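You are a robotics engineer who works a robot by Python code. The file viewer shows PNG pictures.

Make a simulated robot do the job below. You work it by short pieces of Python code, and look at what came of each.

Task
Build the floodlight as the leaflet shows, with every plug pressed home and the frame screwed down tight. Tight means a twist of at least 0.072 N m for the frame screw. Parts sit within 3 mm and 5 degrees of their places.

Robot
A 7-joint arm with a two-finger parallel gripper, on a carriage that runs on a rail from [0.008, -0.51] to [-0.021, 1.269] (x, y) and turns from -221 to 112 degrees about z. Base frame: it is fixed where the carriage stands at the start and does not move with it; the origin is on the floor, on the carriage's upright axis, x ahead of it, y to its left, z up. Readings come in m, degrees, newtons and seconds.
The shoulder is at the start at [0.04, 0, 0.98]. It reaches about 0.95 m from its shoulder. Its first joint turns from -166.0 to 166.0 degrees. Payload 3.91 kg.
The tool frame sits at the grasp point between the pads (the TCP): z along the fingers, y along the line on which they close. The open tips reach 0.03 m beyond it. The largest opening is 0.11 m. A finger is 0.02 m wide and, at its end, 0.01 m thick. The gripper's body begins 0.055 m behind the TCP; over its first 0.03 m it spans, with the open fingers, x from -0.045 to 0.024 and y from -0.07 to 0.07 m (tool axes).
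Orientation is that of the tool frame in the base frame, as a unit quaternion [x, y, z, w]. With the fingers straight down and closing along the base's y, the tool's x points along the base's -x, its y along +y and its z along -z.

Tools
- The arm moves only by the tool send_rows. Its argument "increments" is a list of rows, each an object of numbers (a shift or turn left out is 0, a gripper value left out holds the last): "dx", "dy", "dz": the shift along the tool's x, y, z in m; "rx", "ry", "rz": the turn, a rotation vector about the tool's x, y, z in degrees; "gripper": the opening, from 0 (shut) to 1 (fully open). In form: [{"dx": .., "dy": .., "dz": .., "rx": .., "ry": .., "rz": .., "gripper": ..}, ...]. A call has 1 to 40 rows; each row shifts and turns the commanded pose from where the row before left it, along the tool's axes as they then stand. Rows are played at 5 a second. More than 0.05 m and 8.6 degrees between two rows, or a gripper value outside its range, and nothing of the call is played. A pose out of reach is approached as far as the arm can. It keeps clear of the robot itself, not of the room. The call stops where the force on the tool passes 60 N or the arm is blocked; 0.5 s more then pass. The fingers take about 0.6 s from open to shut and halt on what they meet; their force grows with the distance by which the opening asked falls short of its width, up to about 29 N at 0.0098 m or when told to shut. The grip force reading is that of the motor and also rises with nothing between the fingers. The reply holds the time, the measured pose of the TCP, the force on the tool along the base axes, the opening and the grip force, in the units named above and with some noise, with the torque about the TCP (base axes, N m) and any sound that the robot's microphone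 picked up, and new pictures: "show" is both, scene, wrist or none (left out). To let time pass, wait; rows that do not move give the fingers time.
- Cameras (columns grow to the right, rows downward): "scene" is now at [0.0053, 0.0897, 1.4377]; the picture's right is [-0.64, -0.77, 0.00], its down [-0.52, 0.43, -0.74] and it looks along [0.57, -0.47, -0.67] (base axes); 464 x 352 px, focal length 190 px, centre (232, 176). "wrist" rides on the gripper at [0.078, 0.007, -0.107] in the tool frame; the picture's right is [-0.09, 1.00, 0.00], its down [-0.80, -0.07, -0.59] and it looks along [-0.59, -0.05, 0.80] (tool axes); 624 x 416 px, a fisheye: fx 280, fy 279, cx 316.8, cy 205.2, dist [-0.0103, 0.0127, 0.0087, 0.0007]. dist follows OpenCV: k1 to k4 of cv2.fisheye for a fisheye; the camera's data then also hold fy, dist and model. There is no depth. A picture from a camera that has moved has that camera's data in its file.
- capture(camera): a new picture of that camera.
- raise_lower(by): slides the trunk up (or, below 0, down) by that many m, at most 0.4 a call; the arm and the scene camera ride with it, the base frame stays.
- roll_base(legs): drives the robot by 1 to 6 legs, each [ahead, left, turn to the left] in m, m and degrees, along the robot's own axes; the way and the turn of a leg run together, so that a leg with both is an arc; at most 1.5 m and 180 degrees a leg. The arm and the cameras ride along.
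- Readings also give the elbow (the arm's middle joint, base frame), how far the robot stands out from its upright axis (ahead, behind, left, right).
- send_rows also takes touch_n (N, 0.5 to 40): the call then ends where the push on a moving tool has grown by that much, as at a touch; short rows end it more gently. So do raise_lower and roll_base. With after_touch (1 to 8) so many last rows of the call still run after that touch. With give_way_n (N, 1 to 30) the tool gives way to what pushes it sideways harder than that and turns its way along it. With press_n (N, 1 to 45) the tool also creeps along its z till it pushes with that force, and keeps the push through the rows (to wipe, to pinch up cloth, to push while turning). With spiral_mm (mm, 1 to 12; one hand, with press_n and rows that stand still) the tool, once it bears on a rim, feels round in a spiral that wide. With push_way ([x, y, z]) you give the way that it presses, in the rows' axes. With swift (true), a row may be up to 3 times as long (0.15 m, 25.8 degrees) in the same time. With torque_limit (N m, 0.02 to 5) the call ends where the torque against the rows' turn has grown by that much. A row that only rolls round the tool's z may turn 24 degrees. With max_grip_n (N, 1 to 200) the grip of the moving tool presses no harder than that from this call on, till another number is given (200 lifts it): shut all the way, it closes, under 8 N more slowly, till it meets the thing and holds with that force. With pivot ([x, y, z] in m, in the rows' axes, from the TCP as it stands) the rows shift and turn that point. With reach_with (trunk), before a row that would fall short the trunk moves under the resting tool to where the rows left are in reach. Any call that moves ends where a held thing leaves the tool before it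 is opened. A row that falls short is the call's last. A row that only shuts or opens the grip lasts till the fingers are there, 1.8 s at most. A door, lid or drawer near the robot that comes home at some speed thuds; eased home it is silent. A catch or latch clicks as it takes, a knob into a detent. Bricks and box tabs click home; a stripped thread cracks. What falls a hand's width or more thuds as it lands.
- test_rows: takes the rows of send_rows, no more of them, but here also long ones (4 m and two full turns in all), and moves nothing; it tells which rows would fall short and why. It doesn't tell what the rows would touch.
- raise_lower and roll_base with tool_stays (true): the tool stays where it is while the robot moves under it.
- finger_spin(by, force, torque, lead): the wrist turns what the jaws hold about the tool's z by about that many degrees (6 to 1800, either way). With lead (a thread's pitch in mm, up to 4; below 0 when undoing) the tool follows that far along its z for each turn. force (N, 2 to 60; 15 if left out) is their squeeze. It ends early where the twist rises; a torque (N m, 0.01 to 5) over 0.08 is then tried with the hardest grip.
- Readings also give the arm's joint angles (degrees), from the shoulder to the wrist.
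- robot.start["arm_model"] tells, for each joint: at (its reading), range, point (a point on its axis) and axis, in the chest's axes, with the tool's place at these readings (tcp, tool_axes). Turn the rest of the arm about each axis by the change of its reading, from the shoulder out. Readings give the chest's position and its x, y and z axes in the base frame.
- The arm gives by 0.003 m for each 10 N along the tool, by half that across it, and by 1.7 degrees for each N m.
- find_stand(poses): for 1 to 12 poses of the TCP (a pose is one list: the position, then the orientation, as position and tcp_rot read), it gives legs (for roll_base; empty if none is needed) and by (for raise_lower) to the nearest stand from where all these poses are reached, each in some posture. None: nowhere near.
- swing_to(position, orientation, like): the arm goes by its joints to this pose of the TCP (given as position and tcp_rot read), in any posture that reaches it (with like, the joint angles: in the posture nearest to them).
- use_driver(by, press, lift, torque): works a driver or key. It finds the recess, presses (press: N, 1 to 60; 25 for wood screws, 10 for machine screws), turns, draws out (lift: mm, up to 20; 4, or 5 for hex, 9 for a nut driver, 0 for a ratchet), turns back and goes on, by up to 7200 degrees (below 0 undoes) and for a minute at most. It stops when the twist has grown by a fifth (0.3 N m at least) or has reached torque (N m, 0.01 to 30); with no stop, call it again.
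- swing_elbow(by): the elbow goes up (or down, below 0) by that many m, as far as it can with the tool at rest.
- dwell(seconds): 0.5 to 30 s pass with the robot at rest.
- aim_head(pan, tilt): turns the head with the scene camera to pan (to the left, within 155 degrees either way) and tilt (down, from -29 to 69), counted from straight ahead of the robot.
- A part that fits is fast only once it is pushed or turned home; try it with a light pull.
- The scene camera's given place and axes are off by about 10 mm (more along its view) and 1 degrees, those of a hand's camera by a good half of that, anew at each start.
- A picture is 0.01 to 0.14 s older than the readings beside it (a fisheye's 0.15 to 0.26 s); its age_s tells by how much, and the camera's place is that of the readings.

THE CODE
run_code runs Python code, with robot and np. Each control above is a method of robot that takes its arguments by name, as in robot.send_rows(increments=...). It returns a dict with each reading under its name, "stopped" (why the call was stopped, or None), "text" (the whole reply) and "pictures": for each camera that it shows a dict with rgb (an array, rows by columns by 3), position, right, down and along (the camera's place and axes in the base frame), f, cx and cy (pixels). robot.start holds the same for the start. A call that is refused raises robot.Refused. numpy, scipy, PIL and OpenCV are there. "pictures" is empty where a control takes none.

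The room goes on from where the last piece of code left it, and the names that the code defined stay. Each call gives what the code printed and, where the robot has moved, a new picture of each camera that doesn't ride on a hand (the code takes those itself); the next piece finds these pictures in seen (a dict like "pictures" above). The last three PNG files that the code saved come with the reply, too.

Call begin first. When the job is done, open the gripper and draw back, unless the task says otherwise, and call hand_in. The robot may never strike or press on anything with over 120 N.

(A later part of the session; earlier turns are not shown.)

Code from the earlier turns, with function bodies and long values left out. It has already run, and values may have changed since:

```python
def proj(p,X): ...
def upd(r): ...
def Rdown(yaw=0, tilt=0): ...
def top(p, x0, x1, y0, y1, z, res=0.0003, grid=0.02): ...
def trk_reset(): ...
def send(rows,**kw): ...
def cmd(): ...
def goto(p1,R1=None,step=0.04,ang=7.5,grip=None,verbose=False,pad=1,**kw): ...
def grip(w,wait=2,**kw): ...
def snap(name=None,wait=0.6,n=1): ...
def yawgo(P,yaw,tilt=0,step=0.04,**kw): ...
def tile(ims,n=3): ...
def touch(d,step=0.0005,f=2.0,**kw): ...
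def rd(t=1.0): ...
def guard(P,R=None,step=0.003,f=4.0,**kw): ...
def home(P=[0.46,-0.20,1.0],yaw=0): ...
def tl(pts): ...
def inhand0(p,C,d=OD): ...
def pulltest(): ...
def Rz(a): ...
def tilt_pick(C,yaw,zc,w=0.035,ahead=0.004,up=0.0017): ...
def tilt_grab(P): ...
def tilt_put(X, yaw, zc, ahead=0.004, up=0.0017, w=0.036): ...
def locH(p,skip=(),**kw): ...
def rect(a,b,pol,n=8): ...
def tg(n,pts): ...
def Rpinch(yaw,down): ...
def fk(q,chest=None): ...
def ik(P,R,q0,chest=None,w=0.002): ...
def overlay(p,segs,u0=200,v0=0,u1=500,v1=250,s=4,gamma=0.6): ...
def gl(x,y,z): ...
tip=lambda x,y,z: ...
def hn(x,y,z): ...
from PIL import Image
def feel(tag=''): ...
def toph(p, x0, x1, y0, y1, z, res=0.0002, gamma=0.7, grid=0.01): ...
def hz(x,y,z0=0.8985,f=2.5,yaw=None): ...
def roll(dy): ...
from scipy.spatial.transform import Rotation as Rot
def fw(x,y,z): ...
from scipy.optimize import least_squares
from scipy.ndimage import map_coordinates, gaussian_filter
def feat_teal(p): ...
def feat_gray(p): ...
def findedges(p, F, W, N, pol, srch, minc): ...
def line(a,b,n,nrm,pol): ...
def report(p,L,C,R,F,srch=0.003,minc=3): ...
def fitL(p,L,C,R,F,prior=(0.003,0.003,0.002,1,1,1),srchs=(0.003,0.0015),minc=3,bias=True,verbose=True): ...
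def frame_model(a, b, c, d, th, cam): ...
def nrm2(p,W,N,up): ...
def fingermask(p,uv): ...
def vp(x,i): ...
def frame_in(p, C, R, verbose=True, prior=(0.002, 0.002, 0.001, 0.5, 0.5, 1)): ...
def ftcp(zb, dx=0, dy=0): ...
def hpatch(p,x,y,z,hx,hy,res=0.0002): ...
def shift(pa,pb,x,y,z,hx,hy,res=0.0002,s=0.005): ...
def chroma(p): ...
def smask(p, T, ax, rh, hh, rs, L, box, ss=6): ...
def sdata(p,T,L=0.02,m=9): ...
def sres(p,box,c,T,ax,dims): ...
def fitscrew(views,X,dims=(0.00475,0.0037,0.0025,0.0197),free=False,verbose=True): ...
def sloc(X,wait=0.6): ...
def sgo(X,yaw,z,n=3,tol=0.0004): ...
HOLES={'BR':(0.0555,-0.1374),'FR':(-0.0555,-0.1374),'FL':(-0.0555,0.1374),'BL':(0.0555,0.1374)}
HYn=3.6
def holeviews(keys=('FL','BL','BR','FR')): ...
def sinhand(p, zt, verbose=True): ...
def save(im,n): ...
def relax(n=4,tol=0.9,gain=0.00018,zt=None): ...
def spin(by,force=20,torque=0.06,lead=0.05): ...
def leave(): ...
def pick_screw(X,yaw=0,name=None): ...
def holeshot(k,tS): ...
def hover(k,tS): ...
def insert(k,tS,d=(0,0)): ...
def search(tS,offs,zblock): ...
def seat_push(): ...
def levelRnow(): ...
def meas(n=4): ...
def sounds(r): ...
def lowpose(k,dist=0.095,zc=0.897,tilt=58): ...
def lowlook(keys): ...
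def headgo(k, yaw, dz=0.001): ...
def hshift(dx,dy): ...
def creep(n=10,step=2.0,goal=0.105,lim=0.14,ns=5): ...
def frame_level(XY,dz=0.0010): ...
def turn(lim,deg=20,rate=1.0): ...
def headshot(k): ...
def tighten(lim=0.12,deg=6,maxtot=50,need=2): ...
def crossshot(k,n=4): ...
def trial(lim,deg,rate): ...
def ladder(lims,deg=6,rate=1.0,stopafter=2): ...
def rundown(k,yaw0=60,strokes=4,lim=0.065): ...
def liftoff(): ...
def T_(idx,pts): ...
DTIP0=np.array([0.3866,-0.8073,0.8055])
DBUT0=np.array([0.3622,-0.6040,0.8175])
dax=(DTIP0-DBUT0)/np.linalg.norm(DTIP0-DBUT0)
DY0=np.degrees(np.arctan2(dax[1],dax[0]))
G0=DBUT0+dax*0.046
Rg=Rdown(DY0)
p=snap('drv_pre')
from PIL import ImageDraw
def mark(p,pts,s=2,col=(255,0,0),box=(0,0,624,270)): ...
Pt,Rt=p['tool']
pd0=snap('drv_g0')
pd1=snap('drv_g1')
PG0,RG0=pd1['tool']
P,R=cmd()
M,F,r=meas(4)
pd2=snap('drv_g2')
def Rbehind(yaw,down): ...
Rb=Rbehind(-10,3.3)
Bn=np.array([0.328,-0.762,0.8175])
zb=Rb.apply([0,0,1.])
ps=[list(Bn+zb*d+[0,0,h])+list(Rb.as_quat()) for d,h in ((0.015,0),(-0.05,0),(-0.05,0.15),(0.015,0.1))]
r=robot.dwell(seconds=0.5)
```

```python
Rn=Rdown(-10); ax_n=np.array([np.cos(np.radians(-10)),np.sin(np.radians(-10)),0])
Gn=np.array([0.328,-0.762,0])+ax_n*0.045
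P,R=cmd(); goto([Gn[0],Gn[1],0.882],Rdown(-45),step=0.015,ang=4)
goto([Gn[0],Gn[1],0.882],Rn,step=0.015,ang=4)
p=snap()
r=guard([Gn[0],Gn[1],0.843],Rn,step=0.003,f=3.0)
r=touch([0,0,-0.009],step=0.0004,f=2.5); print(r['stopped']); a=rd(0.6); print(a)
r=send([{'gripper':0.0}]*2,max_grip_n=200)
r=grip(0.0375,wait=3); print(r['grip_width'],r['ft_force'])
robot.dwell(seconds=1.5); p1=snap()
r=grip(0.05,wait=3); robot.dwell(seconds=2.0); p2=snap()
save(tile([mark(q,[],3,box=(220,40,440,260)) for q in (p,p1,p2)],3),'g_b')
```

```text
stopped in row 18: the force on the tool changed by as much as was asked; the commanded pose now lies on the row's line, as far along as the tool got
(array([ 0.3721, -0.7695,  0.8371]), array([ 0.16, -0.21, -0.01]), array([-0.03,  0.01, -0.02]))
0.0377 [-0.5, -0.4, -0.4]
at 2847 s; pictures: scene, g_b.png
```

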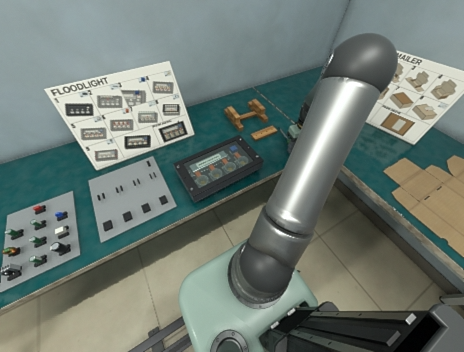

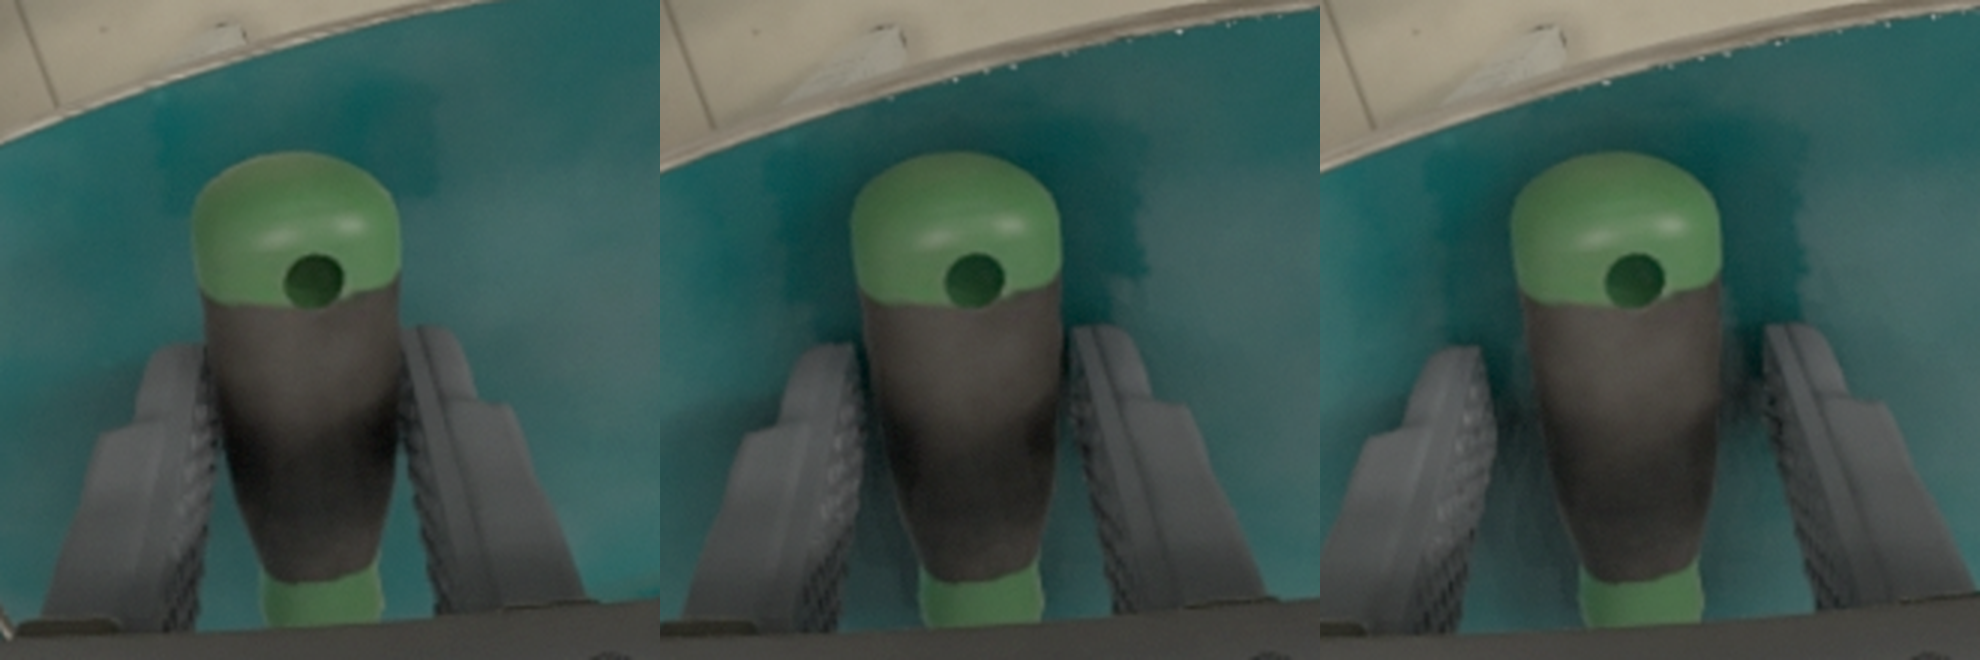

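```python
PN,RN=p2['tool']
P,R=cmd(); guard(P+np.array([0,0,0.035]),R,step=0.004,f=3.0)
DW=[]
for P,yaw in (([0.43,-0.78,0.91],-10),([0.47,-0.74,0.90],60),([0.44,-0.80,0.91],-90)):
    yawgo(P,yaw,grip=0.10/0.11); DW.append(snap())
rel=lambda X:PN+RN.apply(RG0.inv().apply(X-PG0))
DTIP1=rel(DTIP0); DROOT1=rel(np.array([0.3741,-0.708,0.8135])); DBUT1=rel(np.array([0.3622,-0.6048,0.8175])); print(DTIP1,DROOT1,DBUT1)
ims=[mark(q,[DTIP1,DROOT1,DBUT1],2) for q in DW]
save(tile(ims,1),'g_b')
```

```text
[ 0.5294 -0.7982  0.805 ] [ 0.4308 -0.7814  0.813 ] [ 0.3285 -0.7629  0.817 ]
at 2859 s; pictures: scene, g_b.png
```

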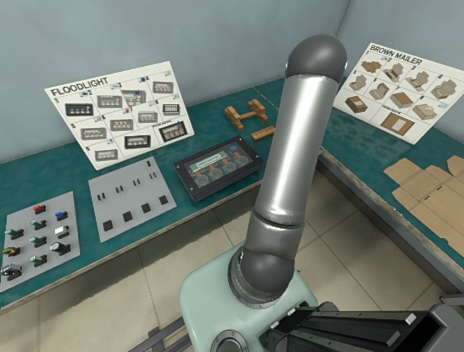

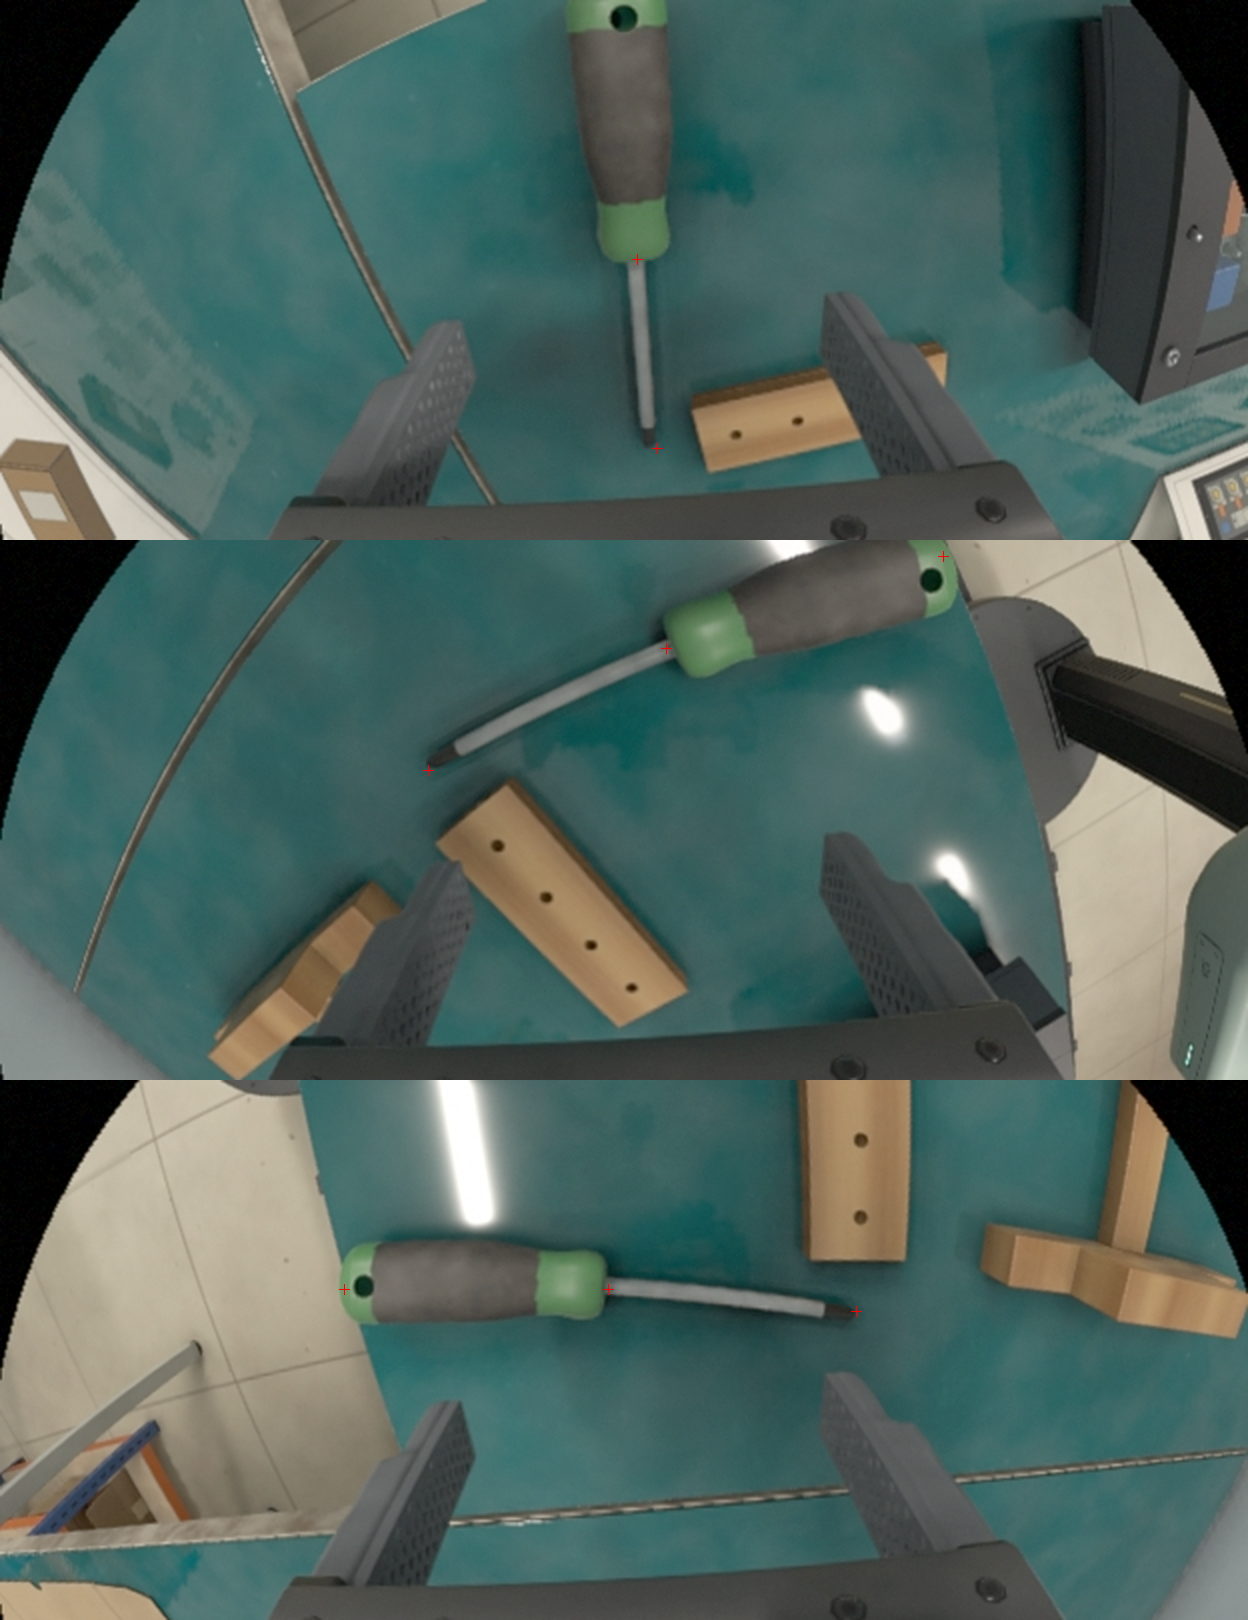

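```python
def feat_drv(p):
    a=p['rgb'].astype(float)+3; s=a.mean(-1)+15
    return gaussian_filter(200*np.minimum((a[...,2]-a[...,0]),(a[...,1]-a[...,0]))/s,0.6)
def axis_obs(p,A,B,ss,F=None,vmax=235,srch=0.004):
    # A butt, B tip; ss list of (distance from butt, radius). returns centre pixels
    F=feat_drv(p) if F is None else F; ax=(B-A)/np.linalg.norm(B-A); out=[]
    for s,rad in ss:
        X=A+ax*s; v=X-np.array(p['position']); n=np.cross(ax,v); n/=np.linalg.norm(n)
        W=np.array([X+n*rad,X-n*rad]); N=np.array([n,-n])
        t,b,ok,uv=findedges(p,F,W,N,np.array([1,1.]),min(srch,rad*0.95),5)
        if ok.all() and uv[:,1].max()<vmax: out.append((s,X+n*(t[0]-t[1])/2,n,rad+(t[0]+t[1])/2))
    return out
SS=[(s,0.0162) for s in (0.02,0.03,0.04,0.05)]+[(0.092,0.013)]+[(s,0.0031) for s in np.arange(0.112,0.187,0.006)]
A,B=DBUT1.copy(),DTIP1+np.array([0,-0.002,0])
for it in range(4):
    obs=[axis_obs(q,A,B,SS) for q in DW]; ax=(B-A)/np.linalg.norm(B-A); L=np.linalg.norm(B-A)
    e1=np.cross([0,0,1.],ax); e1/=np.linalg.norm(e1); e2=np.cross(ax,e1)
    def f(x):
        o=[]
        for i,ob in enumerate(obs):
            for s,X,n,rad in ob:
                Y=A+ax*s+(e1*x[0]+e2*x[1])*(1-s/L)+(e1*x[2]+e2*x[3])*s/L
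                o.append(((X-Y)@n-x[4+i])/0.0002)
        return np.r_[o,x[4:]/0.0005]
    so=least_squares(f,np.zeros(7),loss='soft_l1',x_scale=1e-3); x=so.x
    A=A+e1*x[0]+e2*x[1]; B=B+e1*x[2]+e2*x[3]
ax=(B-A)/np.linalg.norm(B-A); print(A,B,[len(o) for o in obs],x[4:],np.median(np.abs(so.fun))*0.2)
DY1=np.degrees(np.arctan2(ax[1],ax[0])); DD1=-np.degrees(np.arcsin(ax[2])); print(DY1,DD1)
print([(round(s*1e3),round(r*1e3,1)) for s,X,n,r in obs[2]])
DA1,DB1=A,B
```

```text
[ 0.3292 -0.7603  0.8194] [ 0.5292 -0.8005  0.8029] [18, 15, 18] [-0.0014  0.0004  0.0002] 0.07540612624698008
-11.347854245704811 4.626829017297261
[(20, np.float64(15.9)), (30, np.float64(16.0)), (40, np.float64(15.9)), (50, np.float64(15.7)), (92, np.float64(13.3)), (112, np.float64(3.8)), (118, np.float64(3.7)), (124, np.float64(3.8)), (130, np.float64(3.8)), (136, np.float64(3.9)), (142, np.float64(3.7)), (148, np.float64(3.9)), (154, np.float64(4.0)), (160, np.float64(4.0)), (166, np.float64(4.1)), (172, np.float64(3.9)), (178, np.float64(3.9)), (184, np.float64(3.7))]
at 2859 s; pictures: none, as the robot has not moved
```

```python
Rb=Rbehind(DY1,DD1); zb=Rb.apply([0,0,1.])
TB=DA1+zb*0.022-Rb.apply([0,0.0005,0]); print(TB)
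goto([0.40,-0.76,1.0],Rdown(-45),step=0.03,grip=0.056/0.11)
home([0.36,-0.72,1.05],0)
goto([0.36,-0.72,1.05],Rdown(85)); r=goto([0.36,-0.72,1.05],Rdown(168.65),verbose=True); print(r['joint angles'])
Rm=Rbehind(DY1,45)
r=goto([0.33,-0.74,1.02],Rm,step=0.02,ang=5,verbose=True); print(r['joint angles'])
Ppre=TB-zb*0.075
r=goto(Ppre+[0,0,0.14],Rb,step=0.02,ang=5,verbose=True); print(r['joint angles'],r['elbow'])
p=snap(); save(mark(p,[DA1,DB1],2,box=(0,0,624,416)),'g_b')
```

```text
[ 0.3508 -0.7641  0.8176]
[54.0, 14.5, 4.1, 94.9, -1.1, 70.7, -48.9] [0.3582, -0.7197, 1.0491] None
t 2868.2 pos [0.3592, -0.7207, 1.0491] q [0.995, -0.103, 0.001, 0.001] F [0.3, 0.2, -0.6] M [0.03, -0.05, 0.02] w 0.0557 gf 0.2 stop: None
  >> joints allow a turn about the tool's z of: [360.0, -10.0]
[105.0, 56.1, 100.2, 95.0, -55.3, 95.6, -172.3]
t 2870.5 pos [0.3297, -0.7392, 1.0207] q [0.919, -0.092, 0.381, 0.039] F [-1.3, 0.1, -0.5] M [-0.03, 0.01, -0.03] w 0.0557 gf 0.1 stop: None
  >> joints allow a turn about the tool's z of: [20.0, 0.0]
[130.5, 76.6, 112.3, 121.5, -73.8, 56.6, -170.1]
t 2872.8 pos [0.3075, -0.7417, 0.9942] q [0.848, -0.088, 0.52, 0.053] F [0.0, -0.1, -0.4] M [0.0, 0.03, -0.05] w 0.0557 gf 0.0 stop: None
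  >> out of reach, approached as far as the arm can: row 5 (row 5: joint 2, 7 at its end (1 is at the shoulder); short by 0.01 m and 5.0 degrees)
  >> joints allow a turn about the tool's z of: [340.0, 0.0]
[122.7, 118.4, 130.3, 130.6, -98.8, 75.4, -172.7] [-0.1114, -0.6595, 0.8222]
at 2873 s; pictures: scene, g_b.png
```

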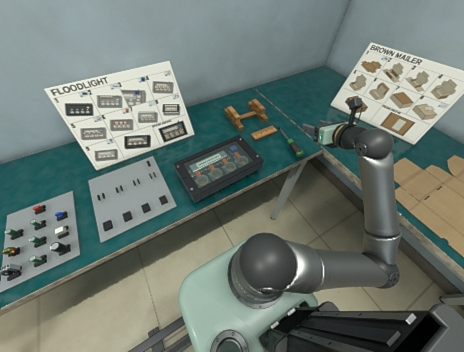

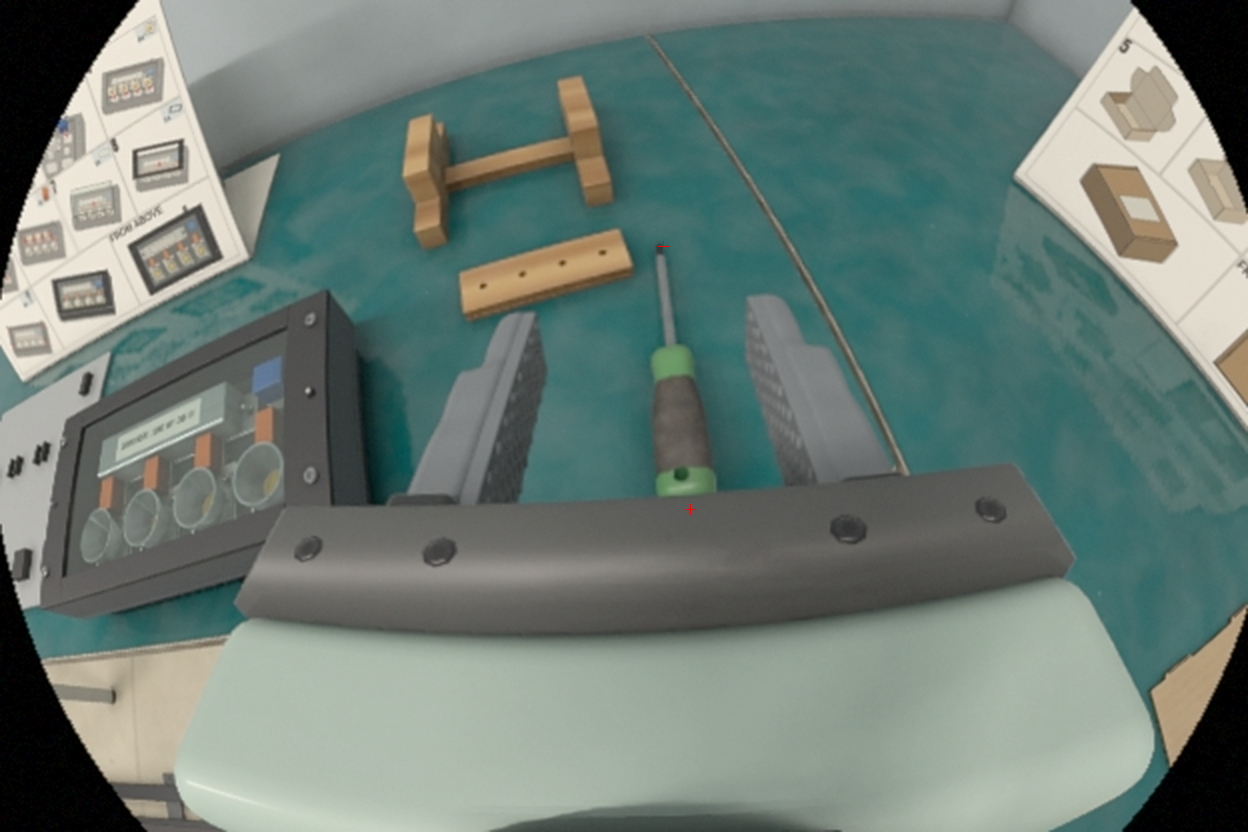

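```python
r=robot.dwell(seconds=0.5); upd(r); trk_reset()
r=goto([0.33,-0.74,1.03],Rm,step=0.015,ang=4,verbose=True); print(r['joint angles'],r['elbow'])
r=goto([0.36,-0.72,1.06],Rbehind(DY1,75),step=0.015,ang=4,verbose=True); print(r['joint angles'],r['elbow'])
r=goto([0.36,-0.72,1.06],Rdown(100),ang=5,verbose=True); print(r['joint angles'],r['elbow'])
r=goto([0.36,-0.72,1.06],Rdown(20),ang=5,verbose=True); print(r['joint angles'],r['elbow'])
```

```text
t 2875.2 pos [0.3309, -0.7412, 1.031] q [0.919, -0.091, 0.382, 0.036] F [0.0, 0.1, -0.4] M [0.03, 0.01, -0.01] w 0.0557 gf 0.1 stop: None
  >> joints allow a turn about the tool's z of: [340.0, 0.0]
[119.3, 96.0, 126.0, 120.7, -87.0, 80.1, -166.3] [-0.108, -0.7, 0.9676]
t 2877.3 pos [0.3599, -0.72, 1.0584] q [0.987, -0.1, 0.128, 0.014] F [0.3, 0.1, 0.1] M [0.02, 0.01, 0.02] w 0.0557 gf 0.0 stop: None
  >> joints allow a turn about the tool's z of: [360.0, -10.0]
[106.2, 75.2, 118.9, 103.0, -71.9, 99.3, -163.4] [-0.0173, -0.7097, 1.0991]
t 2880.4 pos [0.3597, -0.7202, 1.06] q [0.766, -0.643, 0.0, 0.002] F [-0.9, 0.8, 0.7] M [-0.01, 0.04, 0.03] w 0.0557 gf 0.0 stop: None
  >> joints allow a turn about the tool's z of: [310.0, -70.0]
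[104.1, 58.4, 102.7, 94.3, -57.2, 98.7, -102.7] [0.0123, -0.6715, 1.1885]
t 2884.0 pos [0.3599, -0.7198, 1.0595] q [-0.175, 0.985, 0.001, -0.001] F [-1.1, 0.7, -0.5] M [-0.03, 0.0, -0.01] w 0.0557 gf 0.0 stop: None
  >> joints allow a turn about the tool's z of: [230.0, -150.0]
[106.1, 44.8, 90.4, 94.3, -44.7, 87.5, -31.8] [0.015, -0.6185, 1.2542]
at 2884 s; pictures: scene
```

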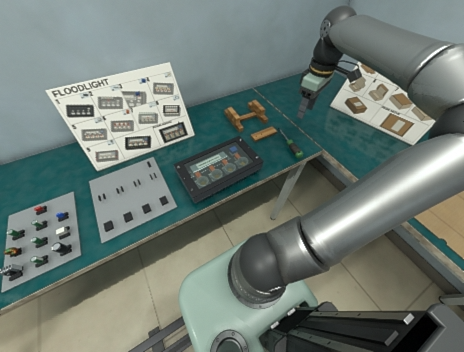

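```python
home([0.36,-0.72,1.05],0)
goto([0.36,-0.72,1.05],Rdown(-95)); r=goto([0.36,-0.72,1.05],Rdown(-191.35),verbose=True); print(r['joint angles'],r['elbow'])
q=np.array(r['joint angles'],float)
def ik1(P,R,q):
    o=ik(np.array(P,float),R,np.array(q,float)); return np.array(o[0] if isinstance(o,tuple) else o)
for P,dn in (([0.35,-0.73,1.04],75),([0.34,-0.735,1.03],60),([0.33,-0.74,1.02],45),([0.31,-0.745,1.0],30),([0.29,-0.75,0.98],15),(Ppre+[0,0,0.14],DD1),(Ppre+[0,0,0.07],DD1),(Ppre,DD1),(TB,DD1)):
    q=ik1(P,Rbehind(DY1,dn),q); print(dn,q.round(0))
```

```text
[56.1, 14.8, 6.7, 95.3, -1.7, 70.1, -48.0] [0.3594, -0.7207, 1.0494] None
t 2893.3 pos [0.3598, -0.7209, 1.0498] q [0.995, -0.1, -0.001, 0.0] F [0.1, 0.5, 0.1] M [-0.05, -0.02, 0.02] w 0.0557 gf 0.0 stop: None
  >> joints allow a turn about the tool's z of: [40.0, -320.0]
[34.9, 15.4, -19.1, 95.4, 5.4, 70.2, 137.2] [0.1497, -0.4394, 1.343]
75 [ 39.  10. -20. 105.  17.  56. 126.]
60 [ 44.   7. -20. 114.  37.  46. 105.]
45 [ 50.   7. -21. 122.  65.  44.  76.]
30 [ 57.  11. -21. 129.  89.  55.  48.]
15 [ 64.  20. -22. 133. 102.  75.  30.]
4.626829017297261 [ 67.  29. -22. 134. 107.  90.  21.]
4.626829017297261 [ 67.  41. -21. 133. 110.  96.  12.]
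4.626829017297261 [ 66.  53. -21. 129. 114. 101.   6.]
4.626829017297261 [ 57.  55. -20. 124. 124.  97.  11.]
at 2893 s; pictures: scene
```

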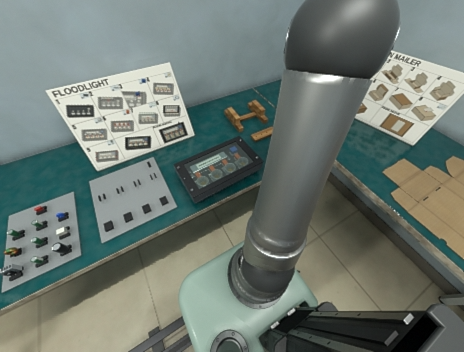

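```python
WAY=[([0.35,-0.73,1.04],75),([0.33,-0.74,1.02],45),([0.29,-0.75,0.98],15),(Ppre+[0,0,0.14],DD1),(Ppre+[0,0,0.05],DD1)]
for P,dn in WAY:
    r=goto(P,Rbehind(DY1,dn),step=0.02,ang=5); print(dn,r['joint angles'],r['elbow'],r['stopped'],np.linalg.norm(np.array(r['position'])-P).round(4))
    if r['stopped'] or np.linalg.norm(np.array(r['position'])-P)>0.005: break
else:
    r=guard(Ppre,Rb,step=0.004,f=3.0); print(r['joint angles'],r['position'],r['stopped'])
p=snap('drv_b0'); Pt,Rt=p['tool']
save(mark(p,[Pt+Rt.apply([0,0.0005,z]) for z in (0.053,0.08,0.12,0.157,0.2,0.258)],4,box=(200,40,440,260)),'g_b')
print(Rt.inv().apply(DA1-Pt),Rt.inv().apply(DB1-Pt))
```

```text
75 [39.7, 10.3, -18.9, 104.9, 16.6, 55.7, 126.3] [0.1195, -0.4248, 1.3522] None 0.0017
45 [52.8, 6.8, -17.7, 121.7, 63.5, 44.1, 77.4] [0.0875, -0.4225, 1.3588] None 0.0008
15 [66.5, 20.0, -18.8, 133.0, 101.8, 73.8, 29.5] [0.1047, -0.5044, 1.3291] None 0.0017
4.626829017297261 [70.9, 27.8, -17.0, 134.2, 106.3, 87.4, 20.7] [0.1085, -0.5514, 1.3043] None 0.0009
4.626829017297261 [72.4, 43.1, -14.4, 131.9, 109.7, 93.0, 8.8] [0.1276, -0.6266, 1.2367] None 0.0029
[73.5, 51.4, -13.1, 128.8, 110.7, 95.0, 4.2] [0.2783, -0.7504, 0.8237] None
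[-0.0004 -0.0005  0.052 ] [-0.0011 -0.0005  0.2568]
at 2904 s; pictures: scene, g_b.png
```

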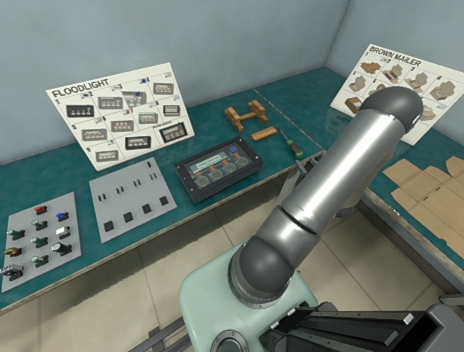

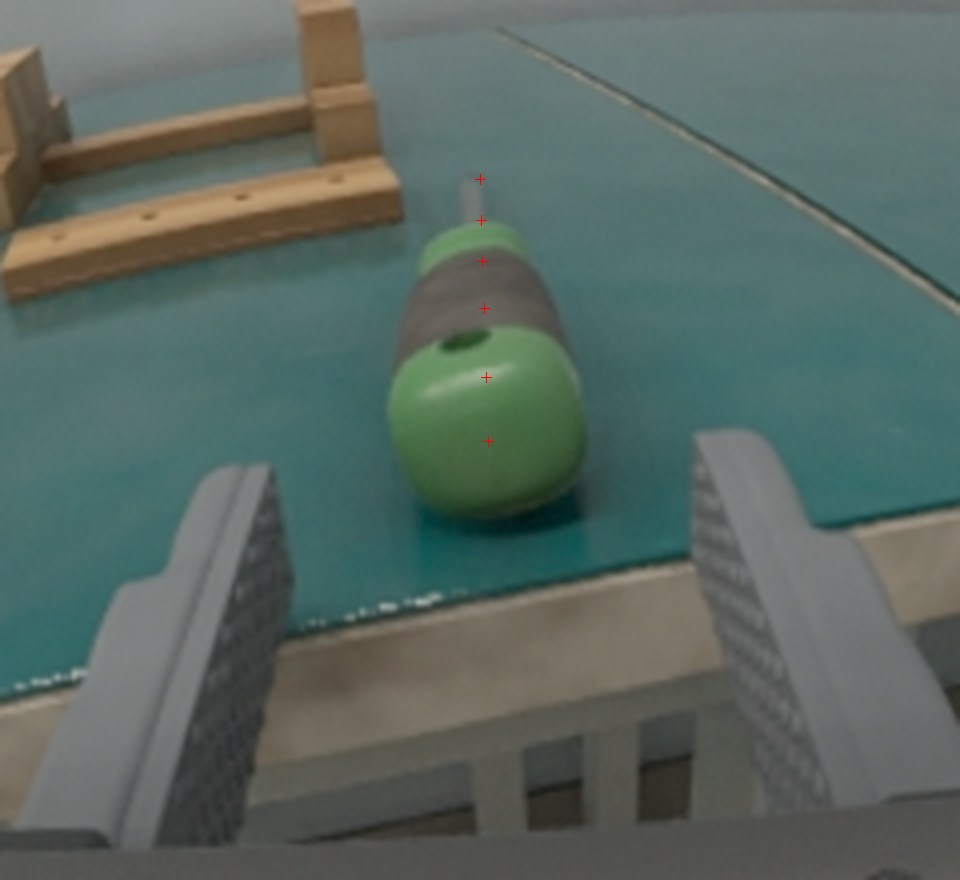

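```python
r=guard(TB,Rb,step=0.003,f=3.0); print(r['joint angles'],r['position'],r['stopped'],rd(0.6))
p=snap('drv_b1'); Pt,Rt=p['tool']
print(Rt.inv().apply(DA1-Pt),Rt.inv().apply(DB1-Pt))
save(mark(p,[Pt+Rt.apply([0,0.0005,z]) for z in (-0.022,0,0.03,0.082,0.13,0.183)],4,box=(200,40,440,280)),'g_b')
```

```text
[68.2, 52.3, -7.7, 123.8, 119.4, 88.9, 6.8] [0.3509, -0.7645, 0.8177] None (array([ 0.351 , -0.7644,  0.8178]), array([ 0.3 , -0.16, -0.07]), array([ 0.01,  0.01, -0.01]))
[ 0.0003 -0.0001 -0.0225] [-0.0005 -0.0001  0.1823]
at 2911 s; pictures: scene, g_b.png
```

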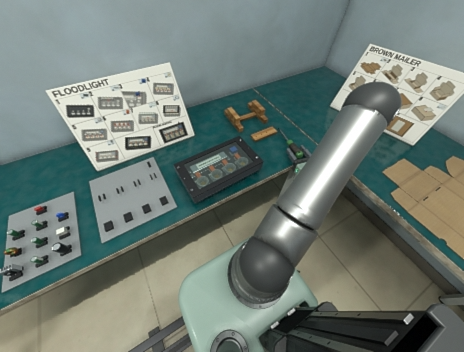

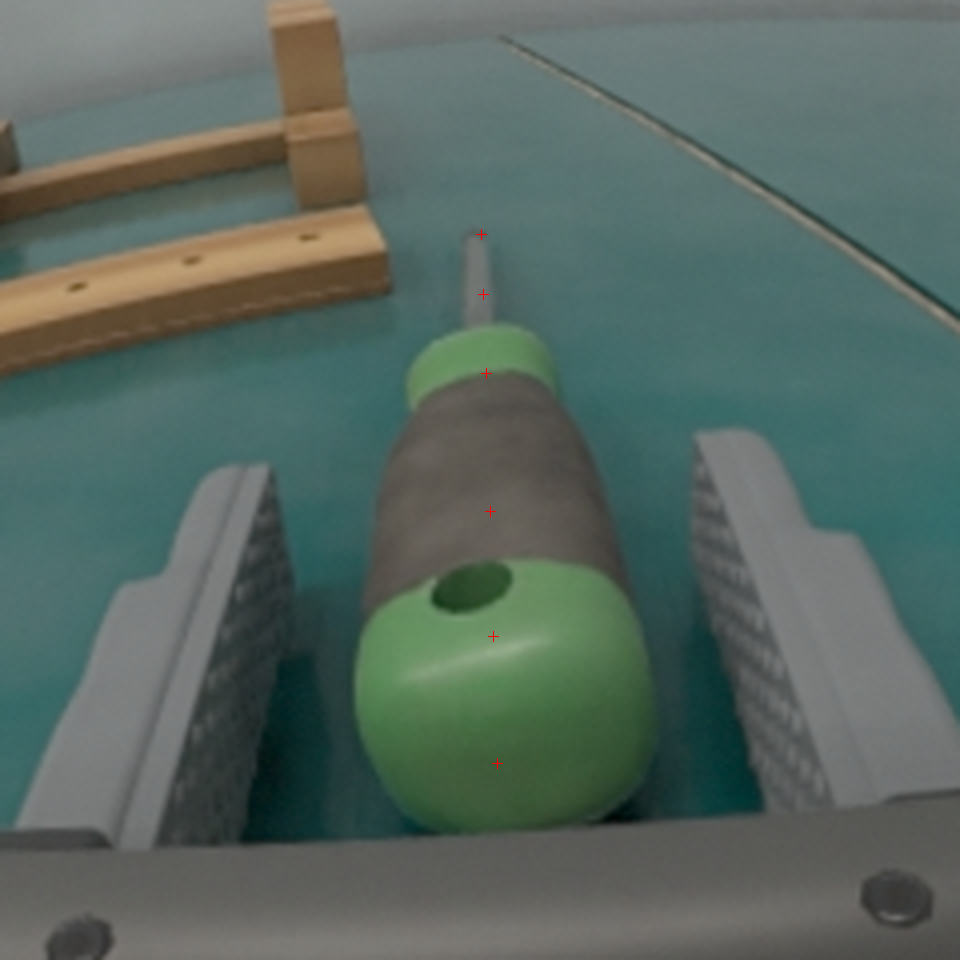

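```python
grip(0.038)
r=grip(0.0,wait=4); print(r['grip_width'],r['finger_force'],r['ft_force'],r['moment'])
pb1=snap('drv_b2'); PB,RB=pb1['tool']; PBc,RBc=cmd()
P,R=cmd(); goto(P+np.array([0,0,0.008]),R,step=0.002)
P,R=cmd(); goto(P+np.array([-0.005,0,0.05]),R,step=0.01)
M,F,r=meas(4); print(M.round(3),F.round(2),r['grip_width'],r['finger_force'])
pb2=snap('drv_b3')
ims=[]
for p in (pb1,pb2):
    Pt,Rt=p['tool']; ims.append(mark(p,[Pt+Rt.apply([0,0.0005,z]) for z in (0,0.082,0.183)],5,box=(250,70,400,260)))
save(tile(ims,2),'g_b')
```

```text
0.0329 28.6 [-0.3, 1.0, -0.2] [0.04, 0.03, 0.06]
[-0.005  0.062  0.005] [-0.04  0.15 -0.72] 0.0329 29.2
at 2919 s; pictures: scene, g_b.png
```

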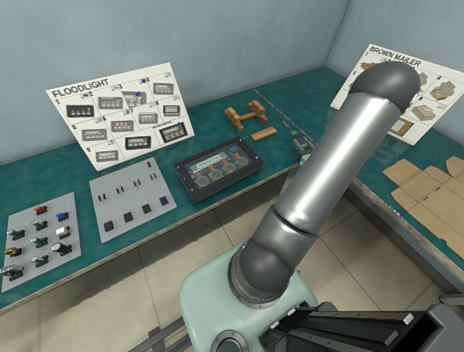

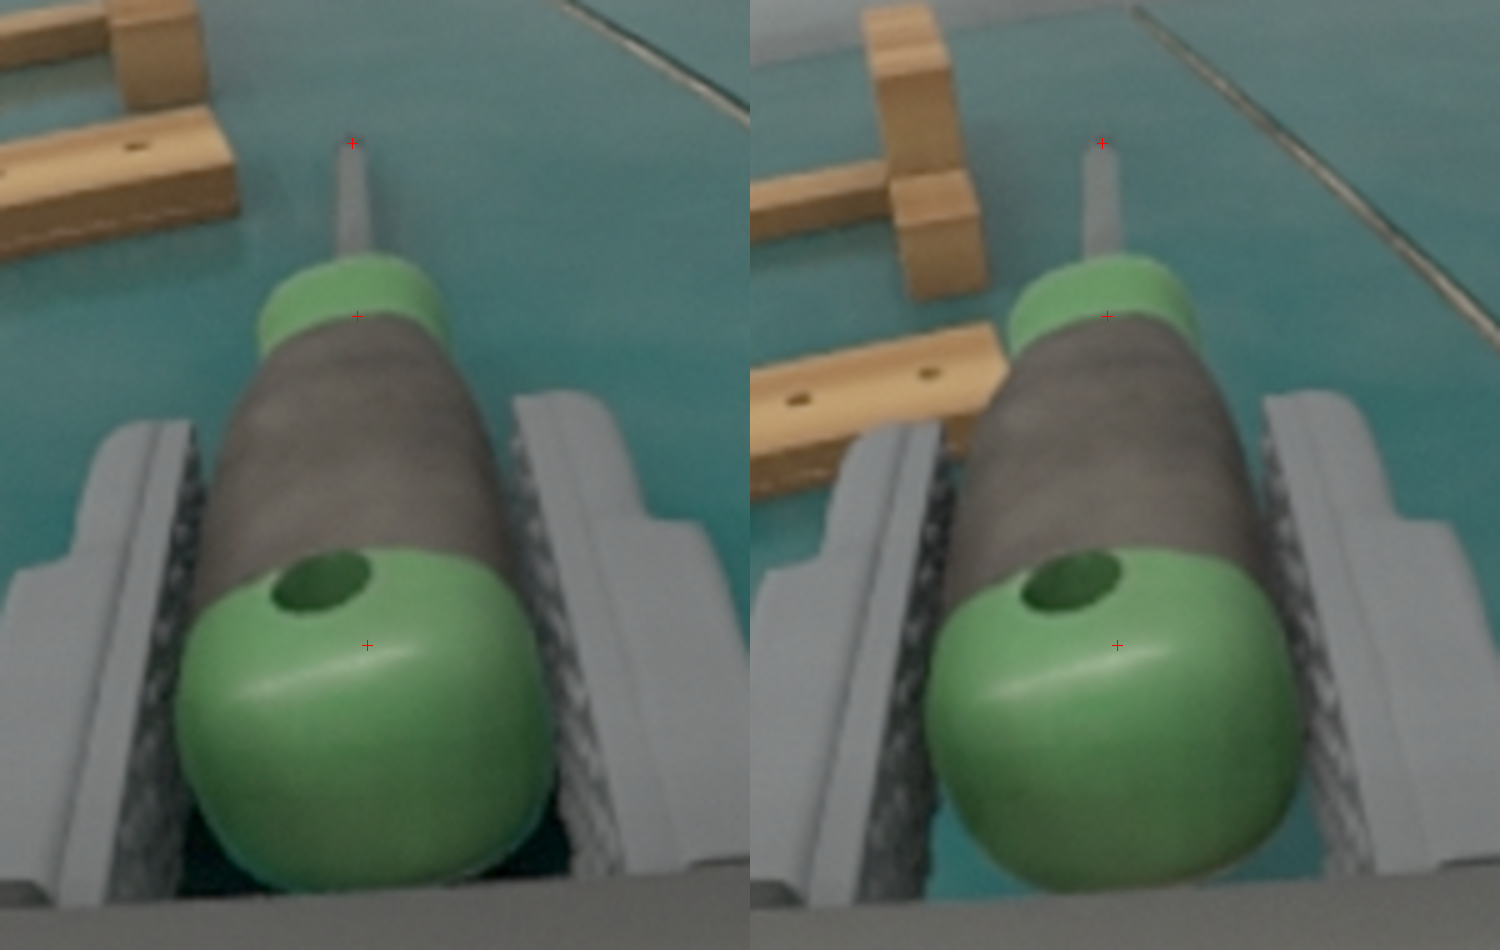

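```python
DT=np.array([-0.0005,0.0003,0.1825])
WAY2=[([0.32,-0.755,0.96],DD1),([0.32,-0.75,1.0],15),([0.34,-0.74,1.06],45),([0.36,-0.73,1.10],75),([0.38,-0.70,1.11],89.99)]
for P,dn in WAY2:
    r=goto(P,Rbehind(DY1,dn),step=0.02,ang=4); print(dn,r['joint angles'],r['stopped'],np.linalg.norm(np.array(r['position'])-P).round(4),r['grip_width'])
    if r['stopped'] or np.linalg.norm(np.array(r['position'])-P)>0.005: break
else:
    r=goto([0.40,-0.68,1.11],Rdown(-100),ang=6); r=goto([0.42,-0.66,1.11],Rdown(HYn),ang=6); print(r['joint angles'],r['position'])
p=snap('drv_v'); Pt,Rt=p['tool']
save(mark(p,[Pt+Rt.apply(DT)],4,box=(200,20,460,260)),'g_b')
```

```text
4.626829017297261 [69.1, 28.4, -11.6, 131.9, 111.8, 82.8, 20.9] None 0.0033 0.0329
15 [65.7, 17.1, -14.2, 131.2, 103.5, 68.6, 33.4] None 0.001 0.0329
45 [54.7, 4.0, -13.8, 117.9, 57.2, 45.3, 86.4] None 0.0008 0.0329
75 [44.2, 8.8, -12.7, 96.4, 13.7, 64.8, 131.1] None 0.0016 0.0329
89.99 [37.6, 13.0, -11.5, 88.2, 2.5, 78.9, 143.0] None 0.0031 0.0329
[50.4, 13.5, 12.5, 87.7, -3.0, 79.1, -40.2] [0.4206, -0.6585, 1.1096]
at 2935 s; pictures: scene, g_b.png
```

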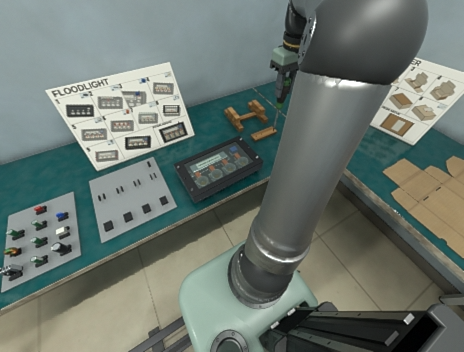

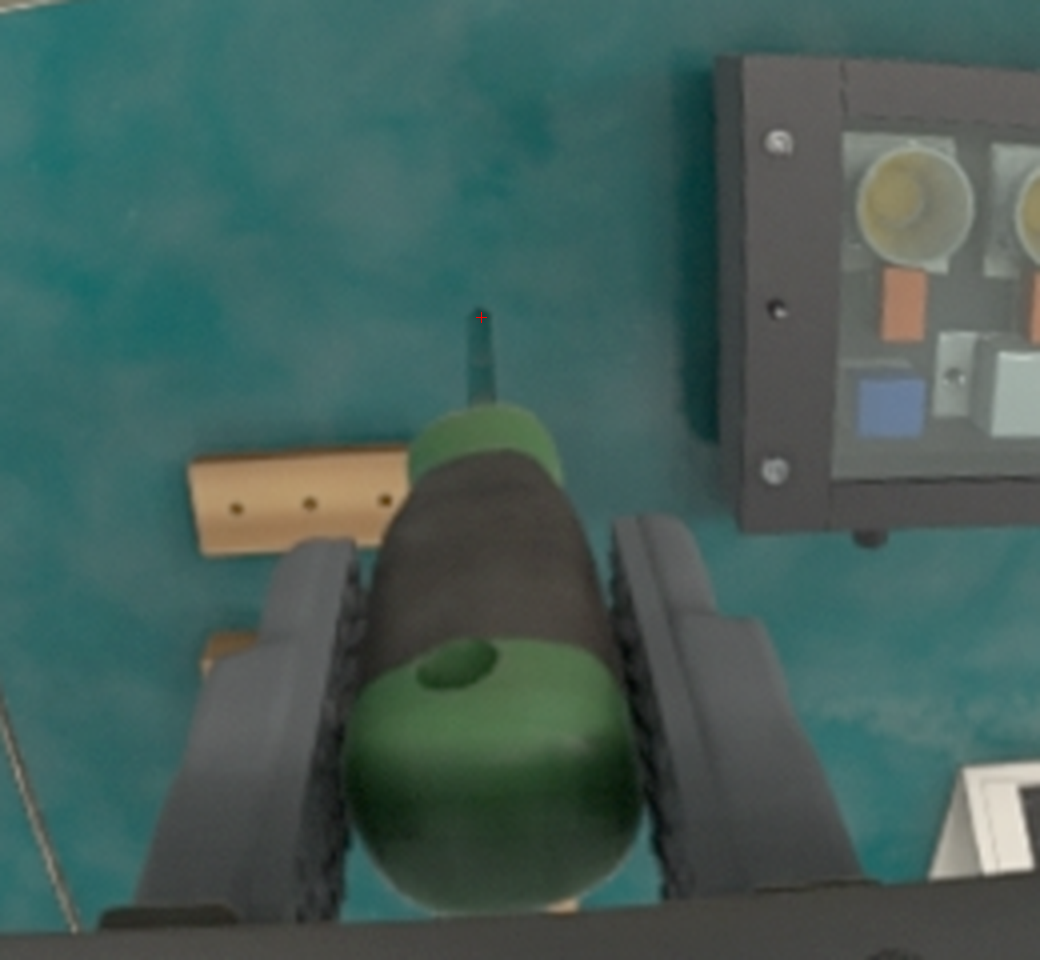

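```python
ZH=0.8708
HX={'FR':np.array([0.3793,-0.5667]),'BR':np.array([0.4903,-0.5597]),'BL':np.array([0.4731,-0.2840]),'FL':np.array([0.3605,-0.2910])}
def brightblob(p,X,z=0.8700,half=0.009,res=0.0002):
    import cv2
    xs=np.arange(-half,half+1e-9,res); gx,gy=np.meshgrid(xs,xs,indexing='ij')
    W=np.stack([X[0]+gx,X[1]+gy,np.full_like(gx,z)],-1).reshape(-1,3); uv=np.asarray(proj(p,W)).reshape(gx.shape+(2,)).astype(np.float32)
    g=cv2.remap(p['rgb'],uv[...,0],uv[...,1],cv2.INTER_CUBIC).astype(float); v=g[...,0]
    bg=np.median(v); m=np.clip((v-bg-6)/15,0,1)
    kx=np.arange(-0.005,0.0051,res); K=(np.hypot(*np.meshgrid(kx,kx))<0.0043).astype(np.float32)
    c=cv2.filter2D(m.astype(np.float32),-1,K,borderType=cv2.BORDER_CONSTANT); w=np.clip(c-0.93*c.max(),0,None)
    return np.array([X[0]+(gx*w).sum()/w.sum(),X[1]+(gy*w).sum()/w.sum()]),c.max()/K.sum()
def dshot(k,z=ZH):
    p=snap(); Pt,Rt=p['tool']; tip=Pt+Rt.apply(DT); x,y=HOLES[k]; h=0.014; res=0.00006
    im=toph(p,x-h,x+h,y-h,y+h,z,res=res,gamma=0.6,grid=0.005); d=ImageDraw.Draw(im)
    c=Rot.from_euler('z',-HYn,degrees=True).apply(tip-hn(0,0,0)); u=(y+h-c[1])/res; v=(x+h-c[0])/res; rr=0.0045/res
    d.ellipse([u-rr,v-rr,u+rr,v+rr],outline=(255,0,0)); 
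    b,sc=brightblob(p,HX[k]); print('tip',tip.round(4),'head',b.round(4),'%.2f'%sc,'head-tip',((b-tip[:2])*1e3).round(1))
    return im,b,tip
def dhover(k,yaw=HYn):
    R=Rdown(yaw); ims=[]
    P,_=cmd(); goto([HX[k][0],HX[k][1],max(P[2],1.09)],R,step=0.03)
    for h in (0.022,0.014):
        goto(np.r_[HX[k],ZH+h]-R.apply(DT),R,step=0.01); im,b,tip=dshot(k); ims.append(im)
    guard(np.r_[HX[k],ZH+0.0065]-R.apply(DT),R,step=0.002,f=3.0); im,b,tip=dshot(k); ims.append(im)
    save(tile(ims,3),'g_a')
k='FR'; dhover(k)
```

```text
tip [ 0.379  -0.5668  0.8936] head [ 0.3775 -0.5668] 0.99 head-tip [-1.5  0. ]
tip [ 0.3789 -0.5664  0.8843] head [ 0.3776 -0.5667] 0.83 head-tip [-1.3 -0.4]
tip [ 0.379  -0.5674  0.8771] head [ 0.3774 -0.5676] 0.67 head-tip [-1.6 -0.3]
at 2941 s; pictures: scene, g_a.png
```

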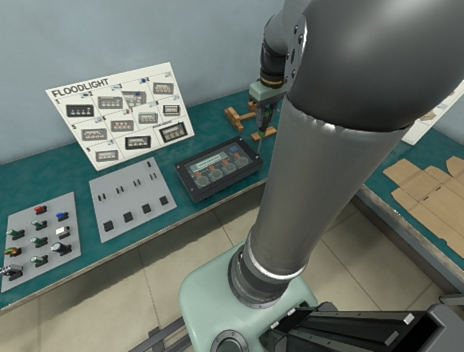

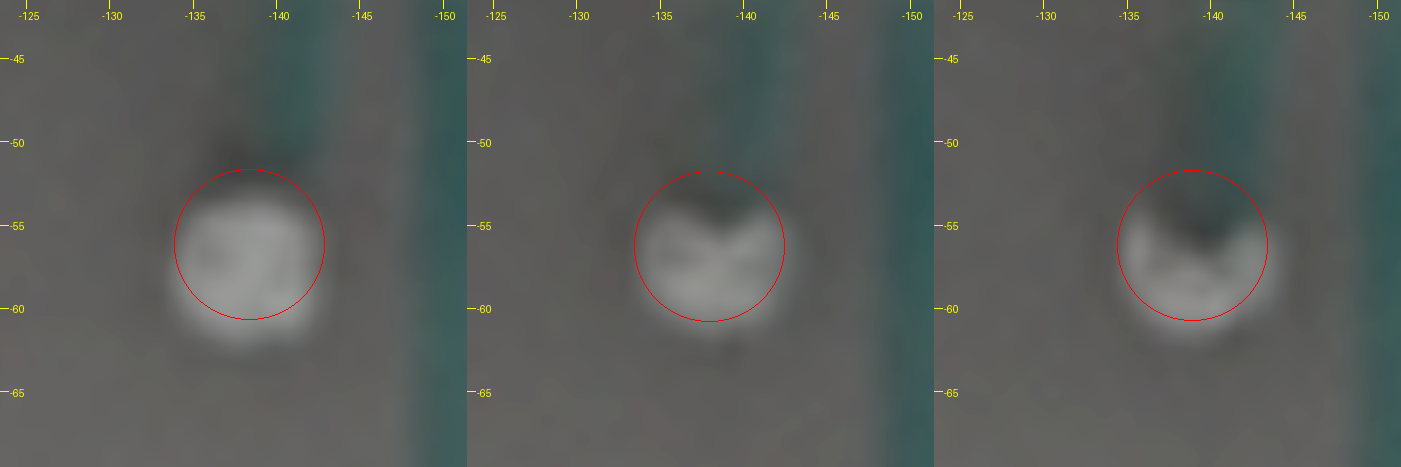

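```python
P,R=cmd(); goto(P+np.array([-0.0009,-0.0002,0]),R,step=0.002)
def drive(by=120,press=10,lift=4,torque=0.12):
    t0=robot.dwell(seconds=0.5)['time']
    r=robot.use_driver(by=by,press=press,lift=lift,torque=torque); upd(r)
    skip=('elbow','trunk','robot x','stands','chest','head pan')
    print('\n'.join(l for l in r['text'].split('\n') if not l.startswith(skip)),'| dt %.0f'%(r['time']-t0))
    q=robot.dwell(seconds=0.5); upd(q); trk_reset(); return r
r=drive()
im,b,tip=dshot(k); save(im,'g_a')
p=snap(); Pt,Rt=p['tool']; save(mark(p,[Pt+Rt.apply(DT)],4,box=(200,20,460,260)),'g_b')
```

```text
time: 2965.7
position: [0.3785, -0.5653, 1.0511]
tcp_rot: [0.779, 0.627, -0.003, 0.004]
ft_force: [0.6, -0.6, -0.5]
moment: [-0.05, 0.03, -0.01]
grip_width: 0.033
finger_force: 29.7
joint angles: [42.4, 1.6, 9.1, 111.7, -0.9, 66.4, 70.5]
turned: 25.0
stopped: the twist has grown | dt 24
tip [ 0.3782 -0.568   0.8684] head [ 0.3775 -0.5653] 0.59 head-tip [-0.7  2.7]
at 2967 s; pictures: scene, g_a.png, g_b.png
```

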